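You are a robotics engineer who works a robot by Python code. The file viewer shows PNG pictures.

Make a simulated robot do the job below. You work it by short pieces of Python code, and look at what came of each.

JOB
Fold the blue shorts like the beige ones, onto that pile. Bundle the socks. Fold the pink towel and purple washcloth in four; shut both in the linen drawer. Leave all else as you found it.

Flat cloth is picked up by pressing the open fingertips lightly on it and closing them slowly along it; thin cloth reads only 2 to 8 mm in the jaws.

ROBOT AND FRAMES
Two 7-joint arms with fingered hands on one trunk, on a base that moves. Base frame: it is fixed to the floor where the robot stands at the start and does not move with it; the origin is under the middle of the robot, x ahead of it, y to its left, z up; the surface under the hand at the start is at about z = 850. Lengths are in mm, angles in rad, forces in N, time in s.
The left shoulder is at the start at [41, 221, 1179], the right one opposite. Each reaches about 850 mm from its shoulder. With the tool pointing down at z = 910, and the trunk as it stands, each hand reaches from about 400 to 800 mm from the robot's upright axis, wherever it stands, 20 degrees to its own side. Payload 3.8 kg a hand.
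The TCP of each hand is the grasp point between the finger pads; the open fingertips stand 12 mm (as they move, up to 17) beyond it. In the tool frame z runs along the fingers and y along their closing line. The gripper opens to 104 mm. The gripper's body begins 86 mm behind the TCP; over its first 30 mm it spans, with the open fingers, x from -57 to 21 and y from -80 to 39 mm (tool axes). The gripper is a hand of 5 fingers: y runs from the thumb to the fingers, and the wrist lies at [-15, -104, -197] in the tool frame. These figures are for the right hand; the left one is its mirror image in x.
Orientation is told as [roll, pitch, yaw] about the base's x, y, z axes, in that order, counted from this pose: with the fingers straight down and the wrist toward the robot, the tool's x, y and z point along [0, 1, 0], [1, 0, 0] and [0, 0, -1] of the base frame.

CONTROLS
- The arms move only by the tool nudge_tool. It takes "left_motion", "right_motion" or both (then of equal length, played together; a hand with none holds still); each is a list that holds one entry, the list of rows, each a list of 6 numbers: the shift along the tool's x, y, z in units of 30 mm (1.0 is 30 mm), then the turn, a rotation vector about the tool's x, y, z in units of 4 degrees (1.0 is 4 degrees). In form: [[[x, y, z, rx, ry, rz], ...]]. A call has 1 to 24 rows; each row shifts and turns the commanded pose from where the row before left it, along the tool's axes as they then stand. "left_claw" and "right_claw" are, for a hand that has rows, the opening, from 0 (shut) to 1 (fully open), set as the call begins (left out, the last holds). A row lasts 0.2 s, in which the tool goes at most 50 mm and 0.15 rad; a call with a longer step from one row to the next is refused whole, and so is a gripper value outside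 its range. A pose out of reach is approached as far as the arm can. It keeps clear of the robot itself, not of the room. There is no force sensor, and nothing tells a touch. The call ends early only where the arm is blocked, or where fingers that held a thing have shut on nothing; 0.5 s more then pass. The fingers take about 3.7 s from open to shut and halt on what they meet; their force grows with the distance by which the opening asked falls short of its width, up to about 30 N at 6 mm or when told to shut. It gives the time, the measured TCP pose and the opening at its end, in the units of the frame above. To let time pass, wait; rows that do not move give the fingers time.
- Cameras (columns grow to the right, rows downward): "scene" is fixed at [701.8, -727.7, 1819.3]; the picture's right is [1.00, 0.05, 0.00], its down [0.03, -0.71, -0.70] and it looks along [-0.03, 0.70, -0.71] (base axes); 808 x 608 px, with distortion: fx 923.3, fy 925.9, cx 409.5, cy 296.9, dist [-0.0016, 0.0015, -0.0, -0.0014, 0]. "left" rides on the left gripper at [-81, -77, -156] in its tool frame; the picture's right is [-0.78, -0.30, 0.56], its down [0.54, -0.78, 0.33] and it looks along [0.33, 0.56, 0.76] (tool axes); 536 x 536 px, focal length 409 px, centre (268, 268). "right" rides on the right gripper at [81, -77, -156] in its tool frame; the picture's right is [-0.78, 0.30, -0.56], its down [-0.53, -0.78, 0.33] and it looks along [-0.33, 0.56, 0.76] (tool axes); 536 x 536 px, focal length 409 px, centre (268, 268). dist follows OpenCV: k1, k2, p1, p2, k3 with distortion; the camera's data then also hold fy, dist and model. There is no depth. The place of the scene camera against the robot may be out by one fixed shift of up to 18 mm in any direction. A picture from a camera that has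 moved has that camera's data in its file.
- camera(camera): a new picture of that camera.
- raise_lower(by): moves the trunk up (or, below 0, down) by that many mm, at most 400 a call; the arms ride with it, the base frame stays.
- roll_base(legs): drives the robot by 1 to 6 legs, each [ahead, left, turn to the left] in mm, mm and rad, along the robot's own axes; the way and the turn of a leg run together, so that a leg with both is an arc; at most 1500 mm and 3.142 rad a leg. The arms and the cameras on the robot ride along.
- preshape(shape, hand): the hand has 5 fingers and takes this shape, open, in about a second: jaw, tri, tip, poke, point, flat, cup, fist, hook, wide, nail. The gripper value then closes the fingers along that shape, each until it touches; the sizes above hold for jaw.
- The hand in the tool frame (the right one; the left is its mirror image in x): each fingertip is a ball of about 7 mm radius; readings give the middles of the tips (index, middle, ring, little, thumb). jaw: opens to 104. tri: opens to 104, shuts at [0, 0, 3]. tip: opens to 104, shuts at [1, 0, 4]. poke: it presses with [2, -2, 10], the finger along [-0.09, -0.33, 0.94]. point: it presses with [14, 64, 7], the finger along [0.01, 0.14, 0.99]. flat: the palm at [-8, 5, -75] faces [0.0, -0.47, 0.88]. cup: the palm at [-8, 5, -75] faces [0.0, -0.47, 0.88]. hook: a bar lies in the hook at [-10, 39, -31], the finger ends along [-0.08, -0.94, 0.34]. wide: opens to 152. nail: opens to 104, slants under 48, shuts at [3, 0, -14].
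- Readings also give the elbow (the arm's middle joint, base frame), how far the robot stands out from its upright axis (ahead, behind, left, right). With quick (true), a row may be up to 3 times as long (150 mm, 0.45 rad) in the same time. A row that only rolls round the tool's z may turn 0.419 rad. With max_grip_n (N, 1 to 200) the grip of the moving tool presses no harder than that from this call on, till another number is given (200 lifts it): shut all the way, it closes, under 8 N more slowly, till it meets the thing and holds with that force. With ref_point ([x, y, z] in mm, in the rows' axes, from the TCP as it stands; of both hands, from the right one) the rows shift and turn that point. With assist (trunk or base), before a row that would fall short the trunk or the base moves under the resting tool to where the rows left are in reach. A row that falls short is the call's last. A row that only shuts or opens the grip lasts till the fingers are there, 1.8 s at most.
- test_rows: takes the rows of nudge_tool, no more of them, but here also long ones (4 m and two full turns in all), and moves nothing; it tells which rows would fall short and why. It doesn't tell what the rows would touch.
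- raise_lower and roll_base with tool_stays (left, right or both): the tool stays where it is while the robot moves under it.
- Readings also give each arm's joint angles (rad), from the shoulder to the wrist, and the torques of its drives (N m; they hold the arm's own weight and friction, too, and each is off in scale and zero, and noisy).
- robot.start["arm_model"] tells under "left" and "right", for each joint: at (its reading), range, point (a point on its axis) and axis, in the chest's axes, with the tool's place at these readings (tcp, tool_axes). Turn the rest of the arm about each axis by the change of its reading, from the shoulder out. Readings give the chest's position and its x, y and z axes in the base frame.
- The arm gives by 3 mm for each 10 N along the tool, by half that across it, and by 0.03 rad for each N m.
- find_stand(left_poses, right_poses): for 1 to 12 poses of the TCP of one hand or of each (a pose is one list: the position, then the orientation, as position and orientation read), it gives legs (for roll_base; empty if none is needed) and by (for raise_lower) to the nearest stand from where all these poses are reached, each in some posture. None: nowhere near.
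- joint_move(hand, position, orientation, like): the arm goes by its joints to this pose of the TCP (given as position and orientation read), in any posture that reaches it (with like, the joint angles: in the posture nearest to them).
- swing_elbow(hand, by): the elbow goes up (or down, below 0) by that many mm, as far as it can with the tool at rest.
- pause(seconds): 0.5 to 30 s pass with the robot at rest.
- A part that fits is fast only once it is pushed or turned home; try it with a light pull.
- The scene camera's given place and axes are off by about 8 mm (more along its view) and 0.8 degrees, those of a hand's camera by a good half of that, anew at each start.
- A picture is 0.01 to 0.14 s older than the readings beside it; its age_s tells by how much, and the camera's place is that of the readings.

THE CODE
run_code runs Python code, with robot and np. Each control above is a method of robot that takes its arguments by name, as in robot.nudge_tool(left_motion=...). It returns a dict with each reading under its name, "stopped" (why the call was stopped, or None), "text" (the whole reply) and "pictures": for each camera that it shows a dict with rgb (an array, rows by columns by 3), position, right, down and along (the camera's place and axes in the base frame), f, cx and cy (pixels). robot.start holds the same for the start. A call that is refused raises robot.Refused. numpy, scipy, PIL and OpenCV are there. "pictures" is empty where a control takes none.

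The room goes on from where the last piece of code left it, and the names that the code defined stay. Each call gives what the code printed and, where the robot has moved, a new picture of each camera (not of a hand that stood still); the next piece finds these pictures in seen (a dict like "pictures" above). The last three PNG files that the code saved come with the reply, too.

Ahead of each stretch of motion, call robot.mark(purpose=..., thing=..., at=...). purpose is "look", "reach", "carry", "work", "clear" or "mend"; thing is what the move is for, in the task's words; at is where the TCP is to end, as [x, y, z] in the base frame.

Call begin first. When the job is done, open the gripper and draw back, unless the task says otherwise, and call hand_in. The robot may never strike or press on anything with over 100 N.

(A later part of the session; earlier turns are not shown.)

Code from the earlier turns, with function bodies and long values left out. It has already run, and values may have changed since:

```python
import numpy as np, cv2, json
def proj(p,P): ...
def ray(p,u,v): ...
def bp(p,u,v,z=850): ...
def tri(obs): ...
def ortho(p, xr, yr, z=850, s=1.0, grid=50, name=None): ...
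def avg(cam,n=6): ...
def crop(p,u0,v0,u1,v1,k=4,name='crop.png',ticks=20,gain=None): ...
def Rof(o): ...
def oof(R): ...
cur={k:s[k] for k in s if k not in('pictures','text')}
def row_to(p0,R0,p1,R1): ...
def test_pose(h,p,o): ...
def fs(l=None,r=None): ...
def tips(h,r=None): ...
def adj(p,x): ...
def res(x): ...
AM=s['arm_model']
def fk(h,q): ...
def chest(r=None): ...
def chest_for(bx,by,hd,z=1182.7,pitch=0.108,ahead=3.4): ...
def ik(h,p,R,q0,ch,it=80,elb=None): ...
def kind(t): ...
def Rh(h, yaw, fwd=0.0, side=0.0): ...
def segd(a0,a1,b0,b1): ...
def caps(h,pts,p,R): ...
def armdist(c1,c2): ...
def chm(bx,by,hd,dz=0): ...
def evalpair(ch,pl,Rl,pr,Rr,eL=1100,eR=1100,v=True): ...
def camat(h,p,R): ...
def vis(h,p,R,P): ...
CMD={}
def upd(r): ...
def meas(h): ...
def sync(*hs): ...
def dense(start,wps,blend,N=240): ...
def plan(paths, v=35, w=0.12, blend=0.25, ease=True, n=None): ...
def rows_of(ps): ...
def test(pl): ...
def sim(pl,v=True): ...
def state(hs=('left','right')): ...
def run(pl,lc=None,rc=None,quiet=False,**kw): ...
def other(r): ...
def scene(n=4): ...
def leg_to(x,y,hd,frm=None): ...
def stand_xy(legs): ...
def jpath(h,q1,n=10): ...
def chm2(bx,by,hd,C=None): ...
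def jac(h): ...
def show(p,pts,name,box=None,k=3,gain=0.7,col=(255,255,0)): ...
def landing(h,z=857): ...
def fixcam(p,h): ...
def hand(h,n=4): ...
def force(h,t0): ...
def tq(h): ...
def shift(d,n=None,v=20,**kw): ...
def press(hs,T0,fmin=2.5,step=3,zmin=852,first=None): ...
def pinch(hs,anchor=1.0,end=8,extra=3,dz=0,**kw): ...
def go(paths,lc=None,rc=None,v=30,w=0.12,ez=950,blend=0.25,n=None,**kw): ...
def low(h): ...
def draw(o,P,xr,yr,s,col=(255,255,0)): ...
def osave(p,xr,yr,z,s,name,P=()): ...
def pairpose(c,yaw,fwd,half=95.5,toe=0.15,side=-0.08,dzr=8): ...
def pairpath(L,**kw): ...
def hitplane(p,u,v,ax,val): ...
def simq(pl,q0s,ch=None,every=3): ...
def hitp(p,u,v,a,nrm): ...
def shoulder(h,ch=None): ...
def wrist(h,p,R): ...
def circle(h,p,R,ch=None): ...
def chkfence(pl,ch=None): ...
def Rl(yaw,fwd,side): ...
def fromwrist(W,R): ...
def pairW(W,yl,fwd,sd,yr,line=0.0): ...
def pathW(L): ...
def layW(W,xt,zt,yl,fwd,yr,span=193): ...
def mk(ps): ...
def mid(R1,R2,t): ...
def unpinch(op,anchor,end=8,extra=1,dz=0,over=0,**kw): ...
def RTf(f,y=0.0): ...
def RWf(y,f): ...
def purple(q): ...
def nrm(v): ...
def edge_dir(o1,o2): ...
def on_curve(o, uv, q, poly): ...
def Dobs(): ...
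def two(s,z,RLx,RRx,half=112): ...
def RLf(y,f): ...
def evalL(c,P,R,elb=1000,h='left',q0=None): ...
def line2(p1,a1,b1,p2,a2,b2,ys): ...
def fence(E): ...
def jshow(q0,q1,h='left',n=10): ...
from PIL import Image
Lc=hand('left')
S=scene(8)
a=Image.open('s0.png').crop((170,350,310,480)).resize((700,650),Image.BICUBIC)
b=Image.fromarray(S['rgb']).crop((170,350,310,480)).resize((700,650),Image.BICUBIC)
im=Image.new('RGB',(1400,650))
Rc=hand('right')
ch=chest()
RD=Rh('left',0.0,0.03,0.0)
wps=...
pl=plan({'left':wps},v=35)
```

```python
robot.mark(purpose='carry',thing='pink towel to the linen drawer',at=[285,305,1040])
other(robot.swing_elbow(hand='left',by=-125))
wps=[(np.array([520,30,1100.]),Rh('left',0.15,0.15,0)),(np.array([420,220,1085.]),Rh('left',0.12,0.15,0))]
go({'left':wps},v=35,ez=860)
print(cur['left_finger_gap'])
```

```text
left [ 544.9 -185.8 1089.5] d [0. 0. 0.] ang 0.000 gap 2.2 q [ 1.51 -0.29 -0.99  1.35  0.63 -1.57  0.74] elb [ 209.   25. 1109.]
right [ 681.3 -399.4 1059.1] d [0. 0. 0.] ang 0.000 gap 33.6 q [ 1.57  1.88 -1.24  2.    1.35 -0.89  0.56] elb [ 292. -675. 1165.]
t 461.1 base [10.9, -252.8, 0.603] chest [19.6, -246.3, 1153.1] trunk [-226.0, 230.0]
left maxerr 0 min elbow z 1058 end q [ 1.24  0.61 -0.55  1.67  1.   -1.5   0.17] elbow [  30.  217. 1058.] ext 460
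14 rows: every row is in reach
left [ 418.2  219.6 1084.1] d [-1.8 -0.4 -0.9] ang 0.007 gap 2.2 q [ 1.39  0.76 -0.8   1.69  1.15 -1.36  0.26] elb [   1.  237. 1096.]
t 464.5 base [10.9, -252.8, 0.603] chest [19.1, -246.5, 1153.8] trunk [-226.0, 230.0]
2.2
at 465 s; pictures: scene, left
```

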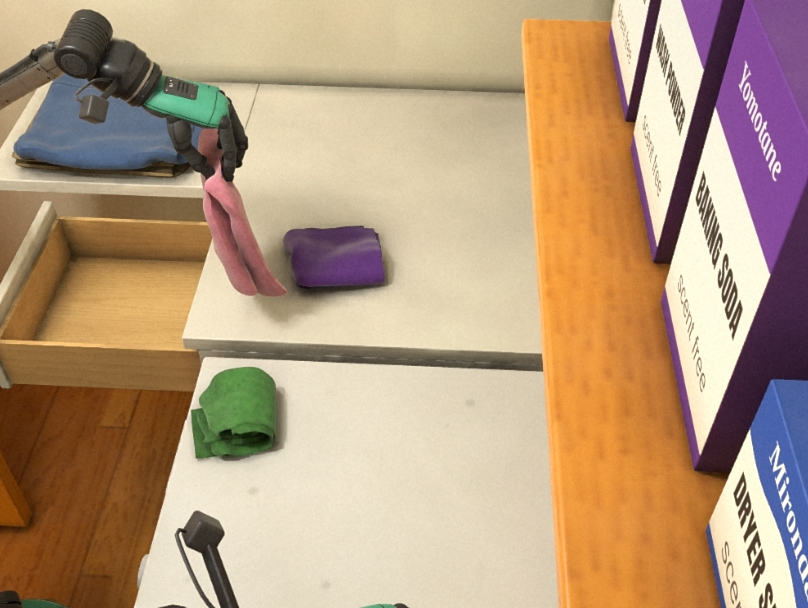

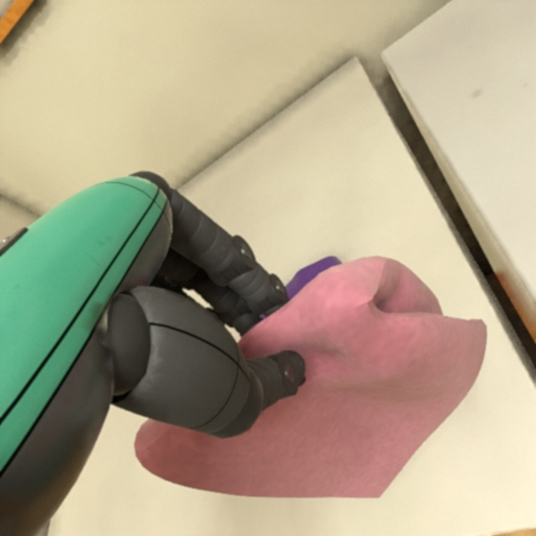

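```python
robot.mark(purpose='carry',thing='pink towel into the linen drawer',at=[255,312,885])
other(robot.swing_elbow(hand='left',by=-85))
wps=[(np.array([275,305,1050.]),Rh('left',0.04,0.1,0)),(np.array([255,312,885.]),RD)]
go({'left':wps},v=30,ez=860)
print(cur['left_finger_gap'])
S=scene();Lc=hand('left')
crop(S,0,100,260,400,k=3,name='c1.png')
```

```text
left [ 418.5  219.7 1084.2] d [0. 0. 0.] ang 0.000 gap 2.2 q [ 1.11  0.35 -0.26  1.68  0.73 -1.7   0.  ] elb [  74.  173. 1014.]
right [ 681.3 -399.6 1058.5] d [0. 0. 0.] ang 0.000 gap 33.6 q [ 1.57  1.88 -1.24  2.    1.35 -0.89  0.56] elb [ 292. -675. 1165.]
t 465.8 base [10.9, -252.8, 0.603] chest [19.5, -246.2, 1153.0] trunk [-226.0, 230.0]
left maxerr 0 min elbow z 925 end q [ 0.44  0.58  0.15  1.79  0.96 -1.55 -0.5 ] elbow [-85. 149. 925.] ext 434
13 rows: every row is in reach
left [255.2 312.4 885.2] d [0.2 0.4 0.2] ang 0.005 gap 2.0 q [ 0.43  0.64  0.1   1.79  1.01 -1.5  -0.47] elb [-98. 158. 934.]
t 468.9 base [10.9, -252.8, 0.603] chest [19.1, -246.0, 1153.3] trunk [-226.0, 230.0]
2.0
at 469 s; pictures: scene, left, c1.png
```

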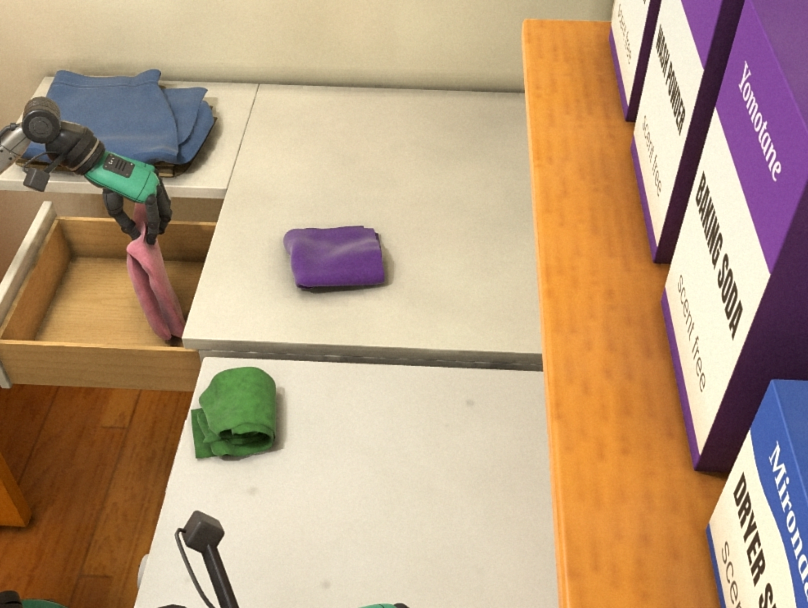

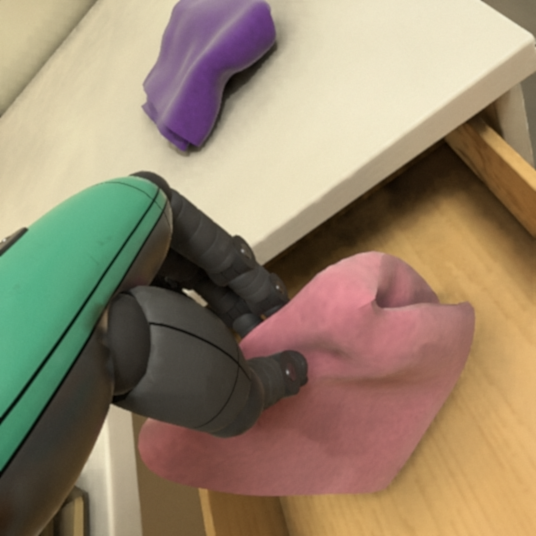

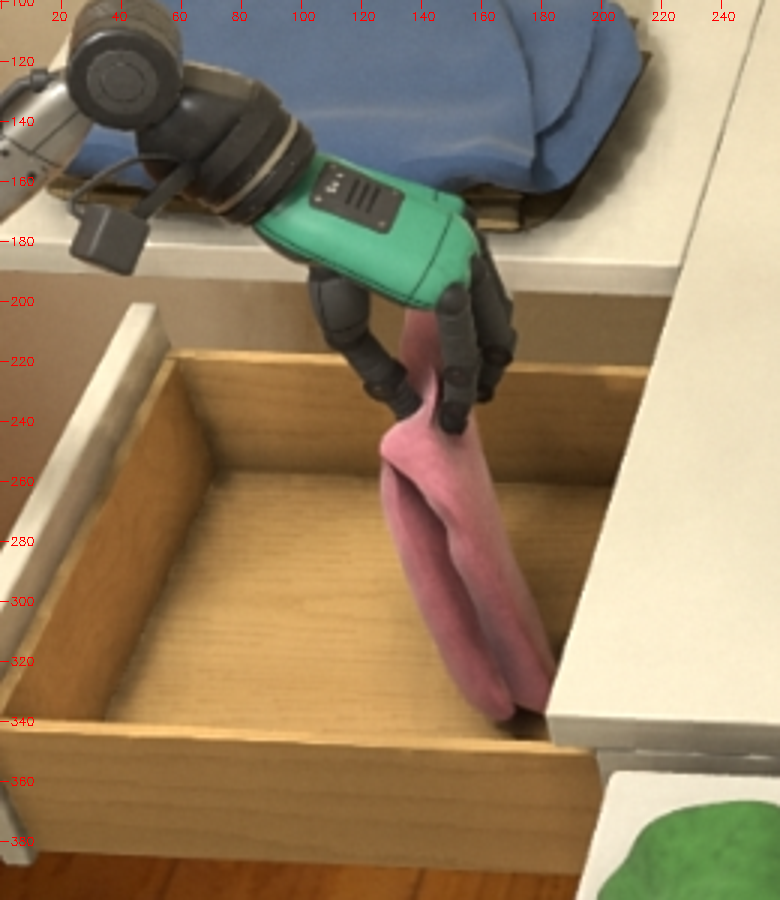

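```python
print(tri([(S,169,339),(Lc,473,304)]))
for z in (760,740,720,700): print(z,bp(Lc,382,490,z),bp(Lc,473,304,z))
print('fold corners',tri([(S,127,250),(Lc,377,301)]))
for z in (900,880,860): print(z,bp(Lc,140,447,z))
print('floor far edge',bp(S,72,256,696),bp(S,200,261,696),bp(Lc,283,505,696),bp(Lc,288,530,696))
Image.fromarray(Lc['rgb']).resize((1072,1072)).save('c2.png')
```

```text
(array([279.9, 237.1, 733. ]), array([3.9, 3.9]))
760 [191.5 340.5 760. ] [267.4 234.5 760. ]
740 [192.9 348.2 740. ] [274.3 234.6 740. ]
720 [194.4 355.9 720. ] [281.2 234.8 720. ]
700 [195.8 363.6 700. ] [288.1 234.9 700. ]
fold corners (array([241.5, 263.9, 896.3]), array([3.6, 3.6]))
900 [233.9 391.4 900. ]
880 [243.  414.3 880. ]
860 [252.  437.2 860. ]
floor far edge [ 49.4 459.3 696. ] [279.9 459.3 696. ] [213.3 455.4 696. ] [194.8 457.  696. ]
at 469 s; pictures: c2.png
```

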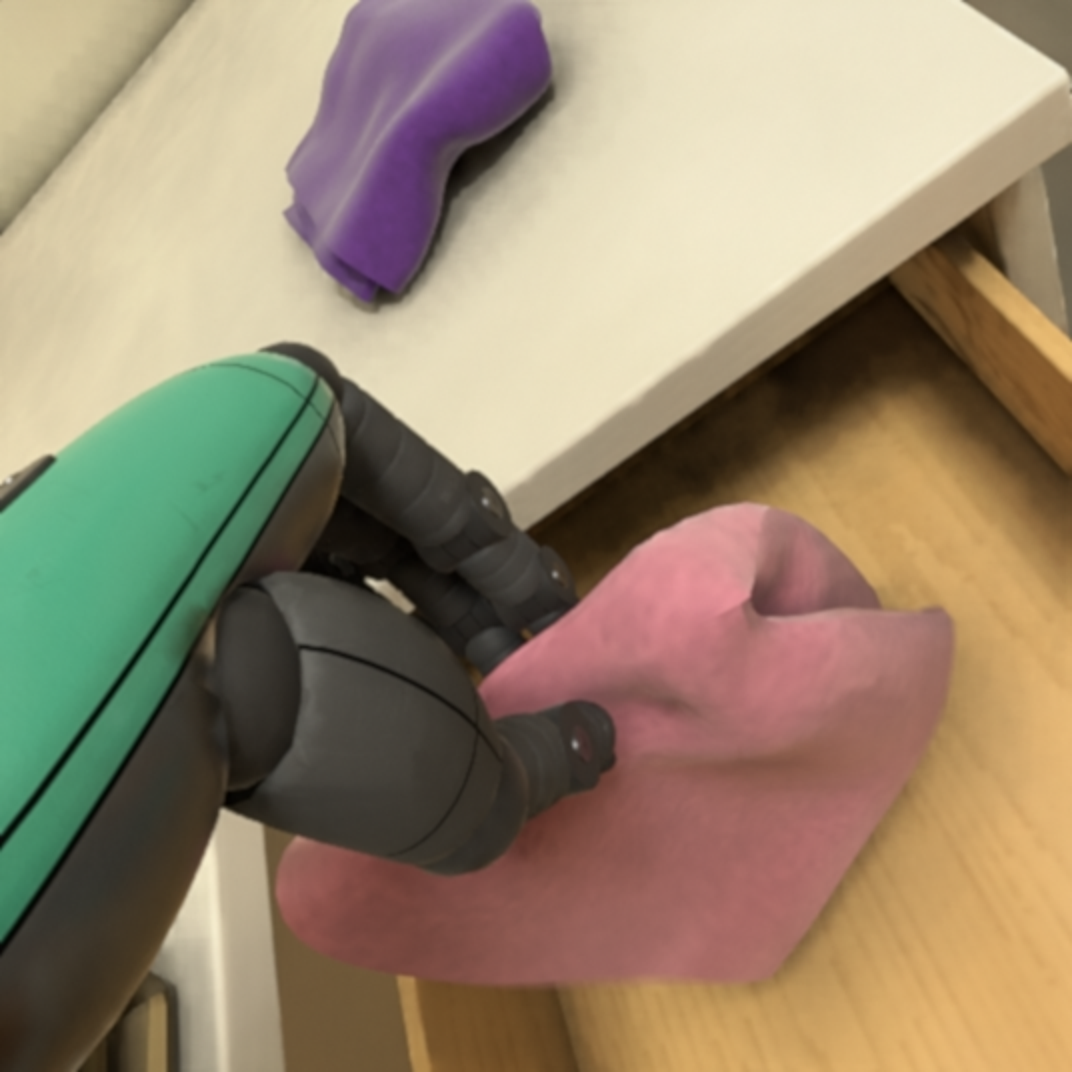

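```python
robot.mark(purpose='carry',thing='pink towel into the linen drawer',at=[130,312,722])
RA=Rh('left',-0.08,0.42,0)
go({'left':[(np.array([292,312,878.]),RA)]},v=20,w=0.1,ez=840)
S=scene();Lc=hand('left')
crop(S,0,100,260,400,k=3,name='c1.png')
Image.fromarray(Lc['rgb']).resize((1072,1072)).save('c2.png')
```

```text
left maxerr 0 min elbow z 902 end q [ 0.32  0.48  0.25  1.73  1.22 -1.24 -0.8 ] elbow [-95. 117. 902.] ext 448
6 rows: every row is in reach
left [291.6 312.9 878.4] d [-0.4  0.9  0.4] ang 0.006 gap 2.2 q [ 0.32  0.48  0.26  1.73  1.21 -1.25 -0.8 ] elb [-93. 116. 901.]
t 470.8 base [10.9, -252.8, 0.603] chest [19.1, -246.0, 1153.3] trunk [-226.0, 230.0]
at 471 s; pictures: scene, left, c1.png, c2.png
```

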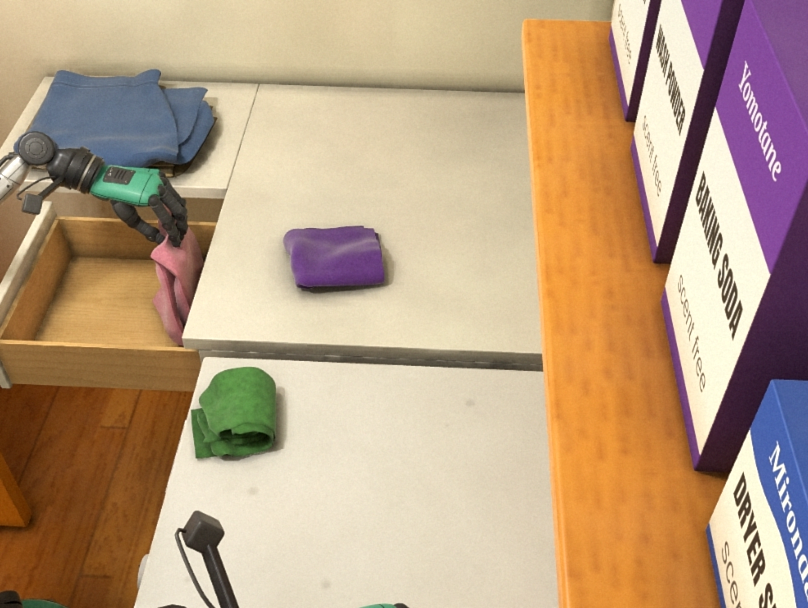

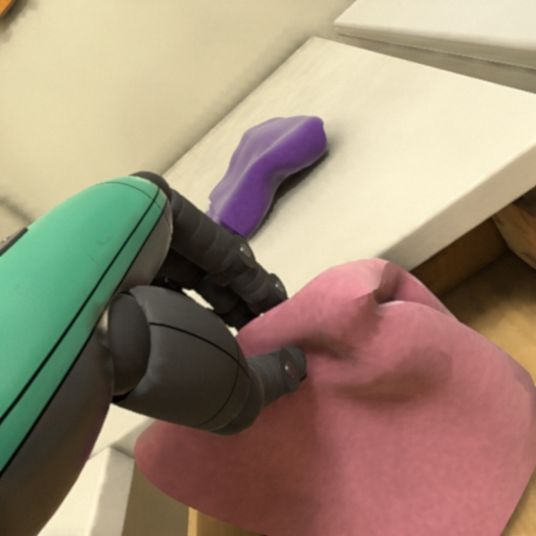

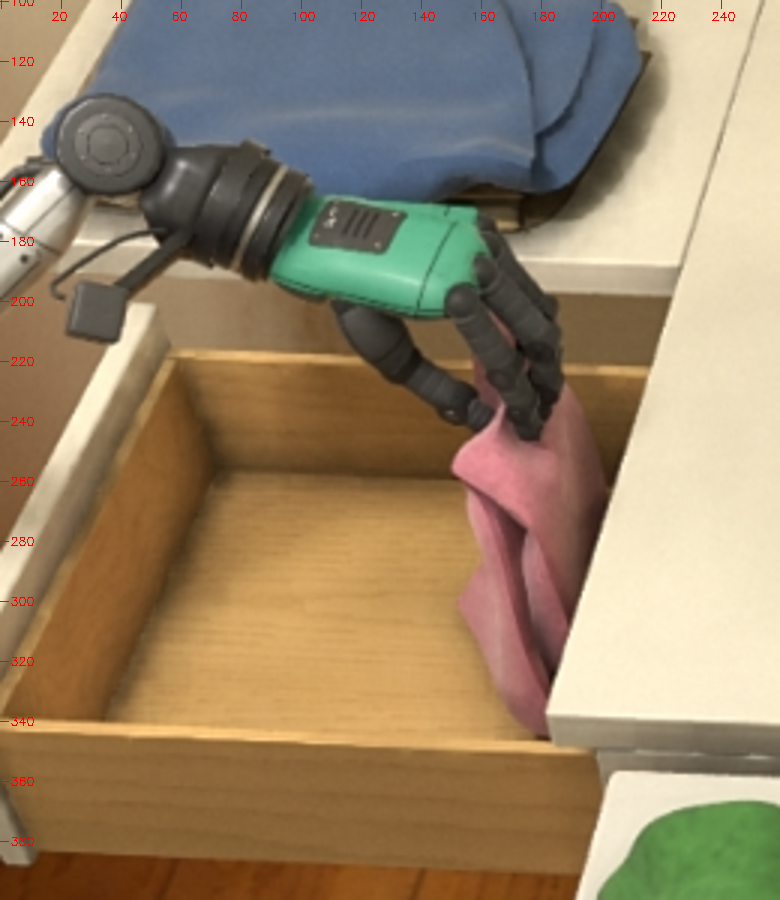

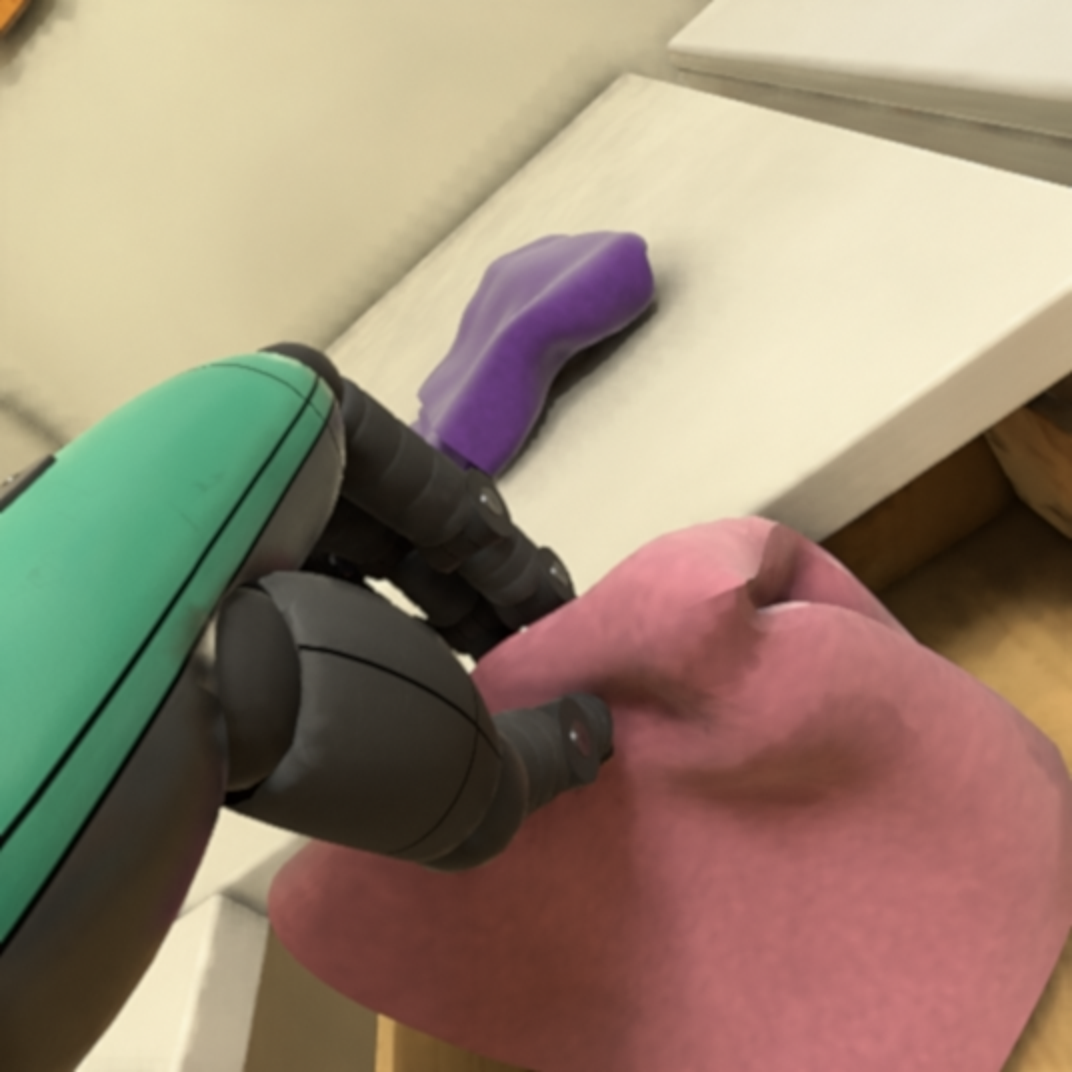

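```python
for z in (740,725,710,696): print(z,bp(S,152,301,z),bp(S,180,345,z))
print(tri([(S,180,345),(Lc,537,400)]))
crop(scene(8),120,230,220,360,k=7,name='c1.png')
```

```text
740 [238.1 315.  740. ] [305.1 222.8 740. ]
725 [231.6 329.2 725. ] [299.6 235.8 725. ]
710 [225.1 343.5 710. ] [294.1 248.8 710. ]
696 [219.1 356.8 696. ] [288.9 260.9 696. ]
(array([297.9, 236.4, 722.6]), array([1.5, 1.5]))
at 471 s; pictures: c1.png
```

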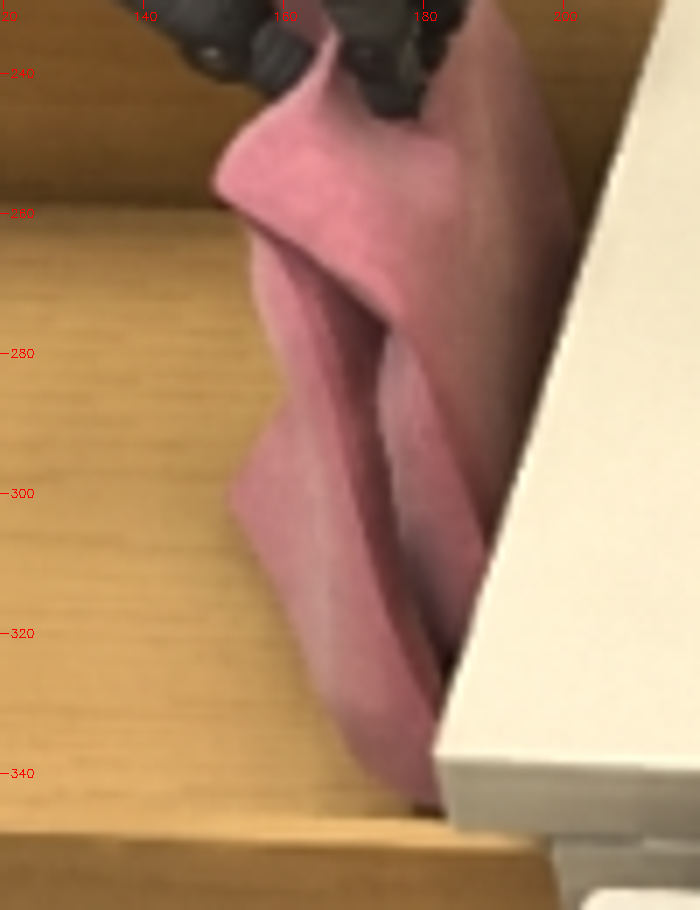

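```python
ch=chest()
def RY(y,f=0,s=0): return Rh('left',y,f,s)
X=235
wps=[(np.array([262,295,985.]),RY(0.3,0.15)),(np.array([X+10,170,1000.]),RY(1.0,0.05)),(np.array([X+5,95,960.]),RY(1.35,0)),(np.array([X,95,890.]),RY(1.45,0))]
pl=plan({'left':wps},v=30)
r=simq(pl,{},every=2)
q1=r['left'][-1][0]
print([l[2][5].round().tolist() for l in r['left']][::3])
keep=CMD['left']; CMD['left']=wps[-1]
w2=[(np.array([X,200,865.]),RY(1.5,0)),(np.array([X,280,805.]),RY(1.55,-0.05)),(np.array([X,338,745.]),RY(1.57,-0.12)),(np.array([X,385,724.]),RY(1.57,-0.15))]
pl2=plan({'left':w2},v=25); CMD['left']=keep
r2=simq(pl2,{'left':q1},every=2)
print([l[2][5].round().tolist() for l in r2['left']][::3])
test(pl)
for p,R in w2: print('cam',(p+R@np.array([-81,-77,-156])).round())
```

```text
left 0 [292. 312. 878.] e0 [ 0.32  0.47  0.26  1.73  1.21 -1.25 -0.81] elb [-93. 116. 901.] ext 448
left 2 [282. 306. 913.] e0 [ 0.33  0.52  0.25  1.88  1.07 -1.31 -0.53] elb [-99. 125. 908.] ext 415
left 4 [268. 297. 965.] e0 [ 0.43  0.6   0.19  2.02  0.89 -1.5  -0.15] elb [-93. 152. 928.] ext 380
left 6 [258. 269. 988.] e0 [ 0.48  0.62  0.11  2.18  0.72 -1.66  0.17] elb [-85. 160. 935.] ext 342
left 8 [253. 228. 993.] e0 [ 0.51  0.59 -0.03  2.32  0.52 -1.84  0.47] elb [-71. 157. 933.] ext 303
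left 10 [247. 187. 998.] e7 [ 0.67  0.74 -0.31  2.4   0.51 -1.98  0.93] elb [-69. 192. 971.] ext 282
left 12 [243. 141. 984.] e6 [ 1.27  0.99 -1.02  2.43  0.83 -1.98  1.64] elb [ -64.  244. 1084.] ext 274
left 14 [240. 100. 953.] e1 [ 1.7   0.88 -1.55  2.41  1.05 -1.98  2.16] elb [ -18.  246. 1146.] ext 279
left 16 [236.  95. 903.] e0 [ 1.62  0.83 -1.66  2.38  0.95 -1.96  2.3 ] elb [  -7.  243. 1126.] ext 287
left 17 [235.  95. 890.] e0 [ 1.6   0.82 -1.69  2.37  0.92 -1.96  2.33] elb [  -5.  242. 1120.] ext 290
[[118.0, 341.0, 1016.0], [122.0, 298.0, 1102.0], [135.0, 228.0, 1170.0], [154.0, 134.0, 1184.0], [182.0, 47.0, 1178.0], [205.0, -5.0, 1125.0]]
left 0 [235.  95. 890.] e0 [ 1.6   0.82 -1.69  2.37  0.92 -1.96  2.33] elb [  -5.  242. 1120.] ext 290
left 2 [235. 125. 883.] e0 [ 1.61  0.9  -1.71  2.34  0.88 -1.89  2.26] elb [ -28.  247. 1122.] ext 298
left 4 [235. 170. 872.] e0 [ 1.61  1.   -1.73  2.28  0.83 -1.79  2.15] elb [ -57.  250. 1125.] ext 316
left 6 [235. 213. 855.] e0 [ 1.59  1.07 -1.75  2.18  0.8  -1.68  2.07] elb [ -77.  251. 1123.] ext 340
left 8 [235. 251. 827.] e0 [ 1.56  1.09 -1.77  2.06  0.78 -1.56  2.01] elb [ -85.  250. 1118.] ext 370
left 10 [235. 287. 797.] e0 [ 1.52  1.1  -1.79  1.92  0.78 -1.43  1.96] elb [ -87.  249. 1112.] ext 404
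left 12 [235. 320. 764.] e0 [ 1.48  1.07 -1.8   1.76  0.8  -1.3   1.89] elb [ -82.  248. 1103.] ext 441
left 14 [235. 357. 737.] e0 [ 1.44  1.03 -1.8   1.57  0.85 -1.17  1.8 ] elb [ -72.  247. 1095.] ext 481
left 16 [235. 385. 724.] e0 [ 1.42  1.   -1.8   1.43  0.91 -1.09  1.71] elb [ -63.  246. 1090.] ext 507
[[208.0, -7.0, 1087.0], [210.0, 45.0, 1075.0], [214.0, 112.0, 1053.0], [217.0, 174.0, 1014.0], [219.0, 236.0, 970.0], [220.0, 300.0, 938.0]]
17 rows: every row is in reach
cam [ 310.  117. 1021.]
cam [315. 209. 965.]
cam [316. 280. 909.]
cam [316. 332. 890.]
at 471 s; pictures: scene
```

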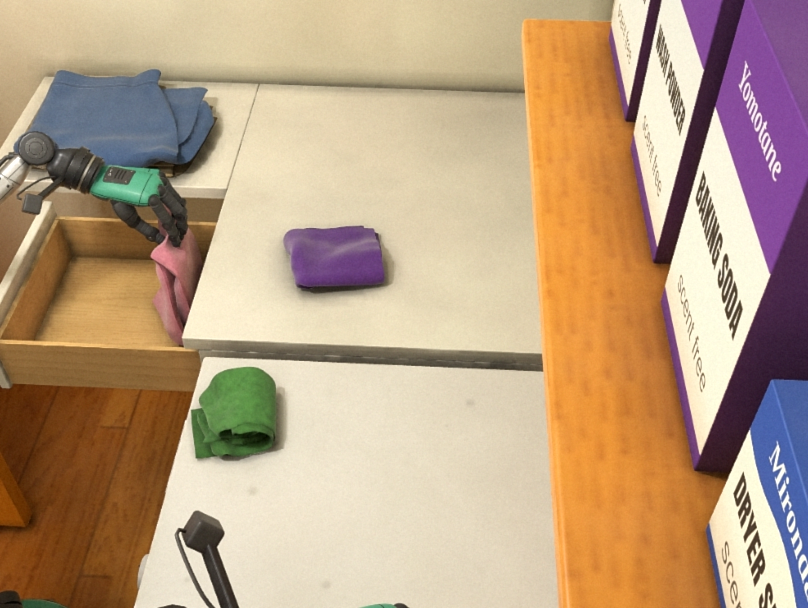

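```python
X=238
wps=[(np.array([268,295,980.]),RY(0.25,0.05)),(np.array([X+18,170,985.]),RY(0.9,-0.2)),(np.array([X+10,92,965.]),RY(1.25,-0.25)),(np.array([X+4,90,870.]),RY(1.42,-0.22))]
pl=plan({'left':wps},v=30)
r=simq(pl,{},every=2)
q1=r['left'][-1][0]
keep=CMD['left']; CMD['left']=wps[-1]
w2=[(np.array([X,190,850.]),RY(1.5,-0.18)),(np.array([X,265,795.]),RY(1.55,-0.15)),(np.array([X,330,745.]),RY(1.57,-0.15)),(np.array([X,378,724.]),RY(1.57,-0.15))]
pl2=plan({'left':w2},v=25); CMD['left']=keep
r2=simq(pl2,{'left':q1},every=2)
test(pl)
chkfence(pl); chkfence(pl2)
```

```text
left 0 [292. 312. 878.] e0 [ 0.32  0.47  0.26  1.73  1.21 -1.25 -0.81] elb [-93. 116. 901.] ext 448
left 2 [285. 307. 909.] e0 [ 0.35  0.53  0.22  1.85  1.08 -1.33 -0.54] elb [-96. 131. 912.] ext 422
left 4 [274. 298. 956.] e0 [ 0.49  0.62  0.13  1.95  0.92 -1.53 -0.19] elb [-84. 162. 937.] ext 398
left 6 [266. 273. 980.] e0 [ 0.59  0.64  0.02  2.04  0.8  -1.73  0.1 ] elb [-67. 176. 951.] ext 377
left 8 [262. 232. 983.] e0 [ 0.64  0.6  -0.09  2.14  0.67 -1.91  0.4 ] elb [-50. 173. 950.] ext 350
left 10 [258. 190. 984.] e1 [ 0.8   0.77 -0.37  2.2   0.79 -1.98  0.87] elb [-59. 207. 993.] ext 335
left 12 [253. 143. 978.] e1 [ 1.1   0.91 -0.77  2.26  0.99 -1.98  1.39] elb [ -57.  235. 1053.] ext 320
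left 14 [248. 100. 958.] e1 [ 1.33  0.91 -1.09  2.31  1.1  -1.98  1.82] elb [ -39.  243. 1086.] ext 307
left 16 [244.  91. 908.] e0 [ 1.25  0.89 -1.2   2.32  0.98 -1.96  1.99] elb [ -39.  238. 1067.] ext 304
left 18 [242.  90. 870.] e0 [ 1.19  0.88 -1.27  2.3   0.88 -1.92  2.07] elb [ -41.  234. 1053.] ext 309
left 0 [242.  90. 870.] e0 [ 1.19  0.88 -1.27  2.3   0.88 -1.92  2.07] elb [ -41.  234. 1053.] ext 309
left 2 [241. 121. 864.] e0 [ 1.18  0.95 -1.26  2.27  0.86 -1.87  2.02] elb [ -60.  237. 1059.] ext 318
left 4 [239. 168. 854.] e0 [ 1.18  1.03 -1.26  2.2   0.84 -1.78  1.94] elb [ -82.  240. 1067.] ext 337
left 6 [238. 211. 834.] e0 [ 1.16  1.08 -1.27  2.1   0.8  -1.68  1.88] elb [ -95.  240. 1069.] ext 361
left 8 [238. 250. 806.] e0 [ 1.13  1.09 -1.29  1.98  0.76 -1.58  1.84] elb [ -99.  239. 1066.] ext 391
left 10 [238. 289. 777.] e0 [ 1.1   1.07 -1.31  1.84  0.73 -1.47  1.79] elb [ -98.  237. 1060.] ext 424
left 12 [238. 328. 748.] e0 [ 1.08  1.04 -1.32  1.67  0.72 -1.35  1.72] elb [ -92.  235. 1053.] ext 460
left 14 [238. 368. 728.] e0 [ 1.08  1.01 -1.32  1.5   0.74 -1.25  1.63] elb [ -82.  234. 1048.] ext 495
left 15 [238. 378. 724.] e0 [ 1.08  0.99 -1.32  1.45  0.74 -1.22  1.61] elb [ -79.  233. 1046.] ext 504
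18 rows: every row is in reach
[(71, 448), (71, 438), (73, 422), (74, 408), (73, 398), (72, 390), (71, 377), (72, 363), (74, 351), (80, 342), (90, 335), (102, 329), (117, 321), (133, 313), (149, 307), (158, 304), (161, 304), (162, 307), (162, 309)]
[(162, 309), (156, 312), (144, 319), (133, 327), (124, 337), (117, 349), (113, 362), (111, 376), (110, 391), (111, 408), (112, 425), (115, 442), (118, 461), (122, 479), (127, 496), (130, 504)]
at 471 s; pictures: scene
```

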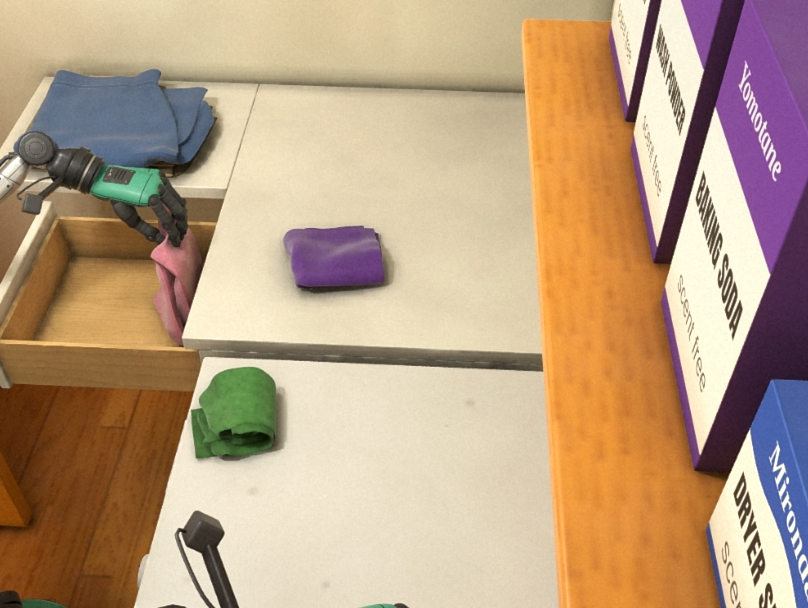

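```python
wps=[(np.array([268,285,978.]),RY(0.05,0.15)),(np.array([262,170,988.]),RY(0.45,0.05)),(np.array([252,90,965.]),RY(1.05,-0.12)),(np.array([X+4,90,870.]),RY(1.42,-0.22))]
pl=plan({'left':wps},v=30)
r=simq(pl,{},every=2); chkfence(pl)
if test(pl):
    robot.mark(purpose='carry',thing='pink towel into the linen drawer',at=[238,378,724])
    run(pl)
    S=scene();Lc=hand('left')
    crop(S,0,180,300,500,k=3,name='c1.png')
```

```text
left 0 [292. 312. 878.] e0 [ 0.32  0.47  0.26  1.73  1.21 -1.25 -0.81] elb [-93. 116. 901.] ext 448
left 2 [284. 303. 913.] e0 [ 0.35  0.54  0.23  1.84  1.13 -1.34 -0.59] elb [-96. 131. 912.] ext 423
left 4 [272. 285. 963.] e0 [ 0.46  0.62  0.17  1.97  1.04 -1.52 -0.31] elb [-90. 159. 934.] ext 394
left 6 [266. 240. 982.] e0 [ 0.48  0.63  0.09  2.16  0.89 -1.64  0.01] elb [-87. 161. 937.] ext 346
left 8 [263. 186. 986.] e0 [ 0.51  0.6  -0.06  2.34  0.69 -1.8   0.35] elb [-73. 159. 934.] ext 299
left 10 [259. 148. 982.] e0 [ 0.59  0.57 -0.24  2.41  0.53 -1.98  0.64] elb [-51. 159. 935.] ext 279
left 12 [256. 118. 973.] e2 [ 0.88  0.82 -0.63  2.42  0.73 -1.98  1.21] elb [ -57.  215. 1008.] ext 277
left 14 [251.  95. 956.] e2 [ 1.22  0.89 -1.03  2.4   0.91 -1.98  1.66] elb [ -40.  238. 1065.] ext 283
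left 16 [246.  90. 907.] e0 [ 1.18  0.88 -1.16  2.35  0.88 -1.98  1.91] elb [ -39.  234. 1054.] ext 296
left 18 [242.  90. 870.] e0 [ 1.11  0.87 -1.19  2.3   0.84 -1.96  2.04] elb [ -43.  229. 1038.] ext 309
[(71, 448), (71, 439), (73, 423), (76, 408), (77, 394), (77, 373), (77, 346), (74, 320), (71, 299), (73, 286), (81, 280), (95, 277), (113, 277), (132, 280), (149, 284), (158, 289), (161, 296), (162, 304), (162, 309)]
18 rows: every row is in reach
left [241.   91.  869.2] d [-1.   1.  -0.8] ang 0.006 gap 0.0 q [ 1.27  0.9  -1.35  2.31  0.91 -1.88  2.1 ] elb [ -41.  238. 1066.]
t 475.4 base [10.9, -252.8, 0.603] chest [19.5, -246.0, 1152.3] trunk [-226.0, 230.0]
at 476 s; pictures: scene, left, c1.png
```

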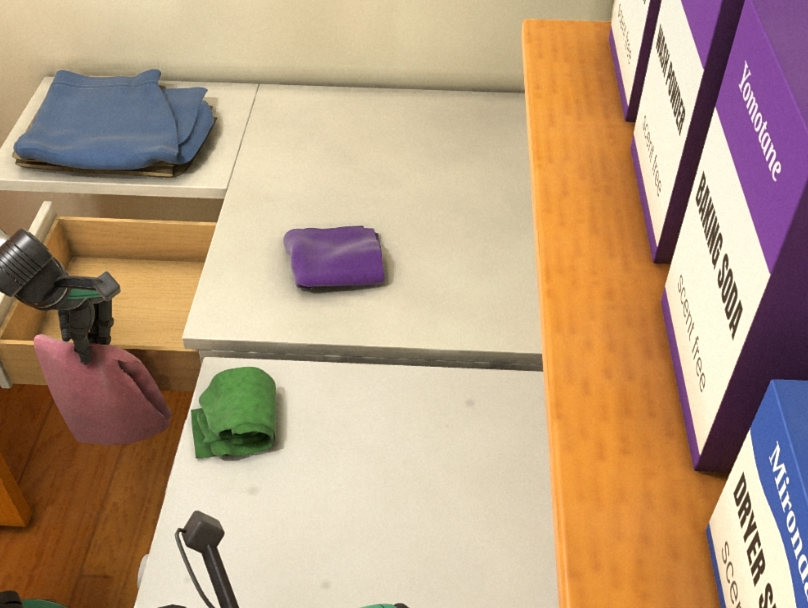

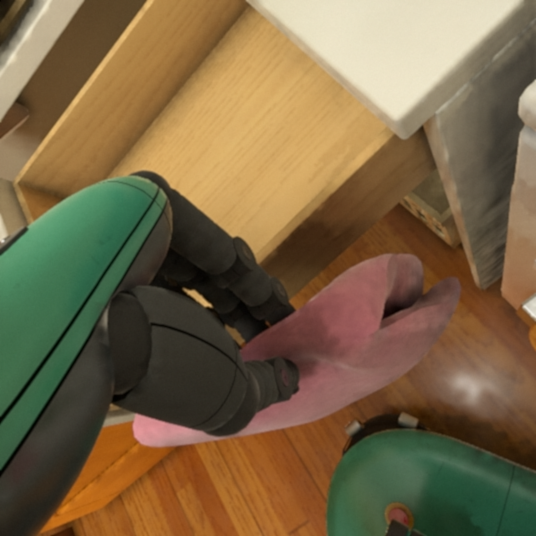

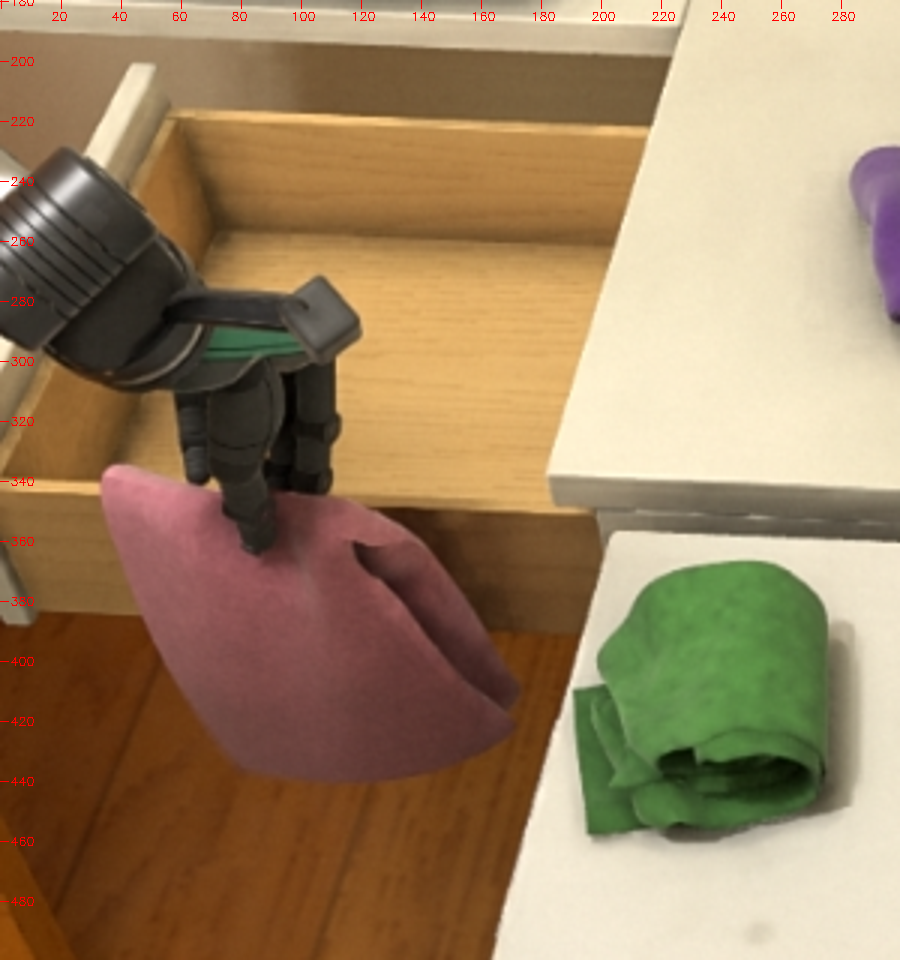

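```python
print('low corner',tri([(S,170,423),(Lc,459,283)]))
print('up corner',tri([(S,172,410),(Lc,420,262)]))
print('fold R',tri([(S,117,360),(Lc,381,325)]))
print('fold L',tri([(S,35,338),(Lc,137,440)]))
for z in (740,720,700,680): print(z,bp(S,80,437,z))
print('wall top',bp(Lc,392,135,786),bp(Lc,262,262,786),bp(S,60,342,786),bp(S,190,351,786))
print(tips('left').round(), cur['left_finger_gap'])
```

```text
low corner (array([320.1,  78.3, 731.7]), array([1.6, 1.6]))
up corner (array([311.8, 110.5, 718.8]), array([3.2, 3.2]))
fold R (array([285.5,  59.5, 893.5]), array([0.9, 0.9]))
fold L (array([167.1,  87. , 897.3]), array([1.1, 1.1]))
740 [201.8  41.8 740. ]
720 [192.5  55.8 720. ]
700 [183.2  69.8 700. ]
680 [173.9  83.8 680. ]
wall top [350.9 168.3 786. ] [228.5 166.1 786. ] [141.3 178.9 786. ] [339.6 172.  786. ]
[[247.  95. 864.]
 [231.  99. 863.]
 [215. 101. 868.]
 [200. 100. 881.]
 [233.  76. 870.]] 0.0
at 476 s; pictures: none, as the robot has not moved
```

```python
X=232
w2=[(np.array([X+2,190,850.]),RY(1.5,-0.18)),(np.array([X,265,797.]),RY(1.55,-0.15)),(np.array([X,328,752.]),RY(1.57,-0.1)),(np.array([X,378,730.]),RY(1.57,-0.08))]
T0={'left':tq('left')}
go({'left':w2},v=25,ez=860)
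print(force('left',T0['left']).round(1),tips('left').round())
S=scene();Lc=hand('left')
crop(S,0,130,260,400,k=3,name='c1.png')
```

```text
left maxerr 0 min elbow z 1057 end q [ 1.15  1.03 -1.43  1.53  0.69 -1.23  1.7 ] elbow [ -84.  237. 1057.] ext 489
15 rows: every row is in reach
left [232.1 378.5 731.8] d [0.1 0.5 1.8] ang 0.008 gap 0.0 q [ 1.12  1.03 -1.39  1.53  0.68 -1.23  1.68] elb [ -87.  236. 1054.]
t 481.6 base [10.9, -252.8, 0.603] chest [19.3, -246.5, 1152.6] trunk [-226.0, 230.0]
[ 2.6 -2.5 -1.4] [[237. 384. 727.]
 [221. 385. 726.]
 [205. 385. 730.]
 [190. 380. 743.]
 [226. 363. 730.]]
at 482 s; pictures: scene, left, c1.png
```

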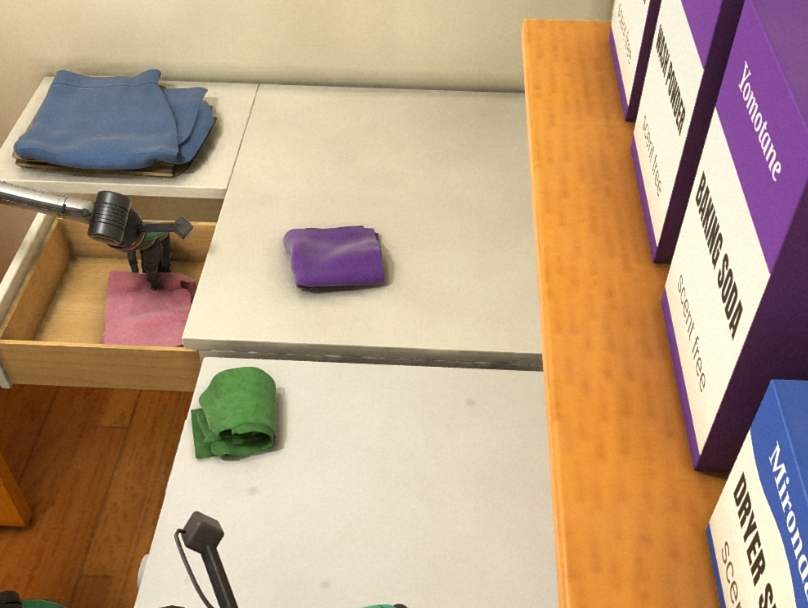

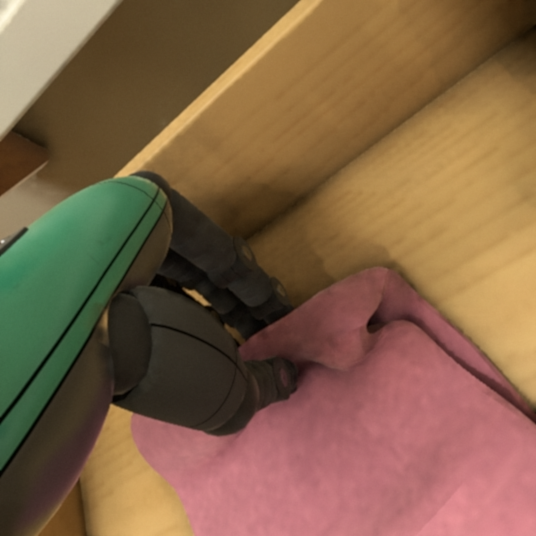

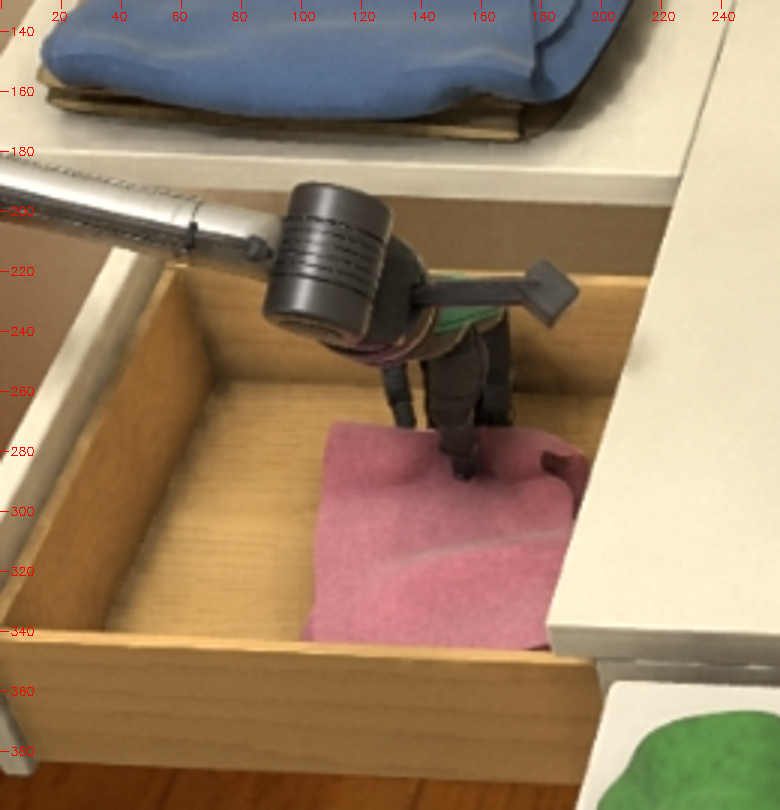

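```python
S=scene(10);Lc=hand('left',6)
crop(S,90,255,210,365,k=8,name='c1.png')
im=np.clip(Lc['rgb'].astype(float)*1.5,0,255).astype(np.uint8);Image.fromarray(im).resize((1072,1072),Image.BICUBIC).save('c2.png')
for z in (780,760,740,720,705): print(z,bp(S,176,346,z),bp(S,101,342,z),bp(Lc,536,420,z),bp(Lc,536,405,z),bp(Lc,195,536,z))
print(tri([(S,181,281),(Lc,368,328)]))
```

```text
780 [314.3 185.8 780. ] [199.7 187.5 780. ] [307.2 307.6 780. ] [309.  310.3 780. ] [203.2 314.4 780. ]
760 [306.9 203.1 760. ] [190.  204.8 760. ] [306.8 307.1 760. ] [308.9 310.2 760. ] [184.5 315.  760. ]
740 [299.4 220.4 740. ] [180.3 222.1 740. ] [306.3 306.5 740. ] [308.7 310.1 740. ] [165.8 315.6 740. ]
720 [291.9 237.7 720. ] [170.6 239.5 720. ] [305.8 305.9 720. ] [308.6 310.  720. ] [147.1 316.2 720. ]
705 [286.3 250.6 705. ] [163.4 252.4 705. ] [305.5 305.5 705. ] [308.5 309.9 705. ] [133.1 316.7 705. ]
(array([277.7, 353.5, 750.1]), array([1.3, 1.3]))
at 482 s; pictures: c1.png, c2.png
```

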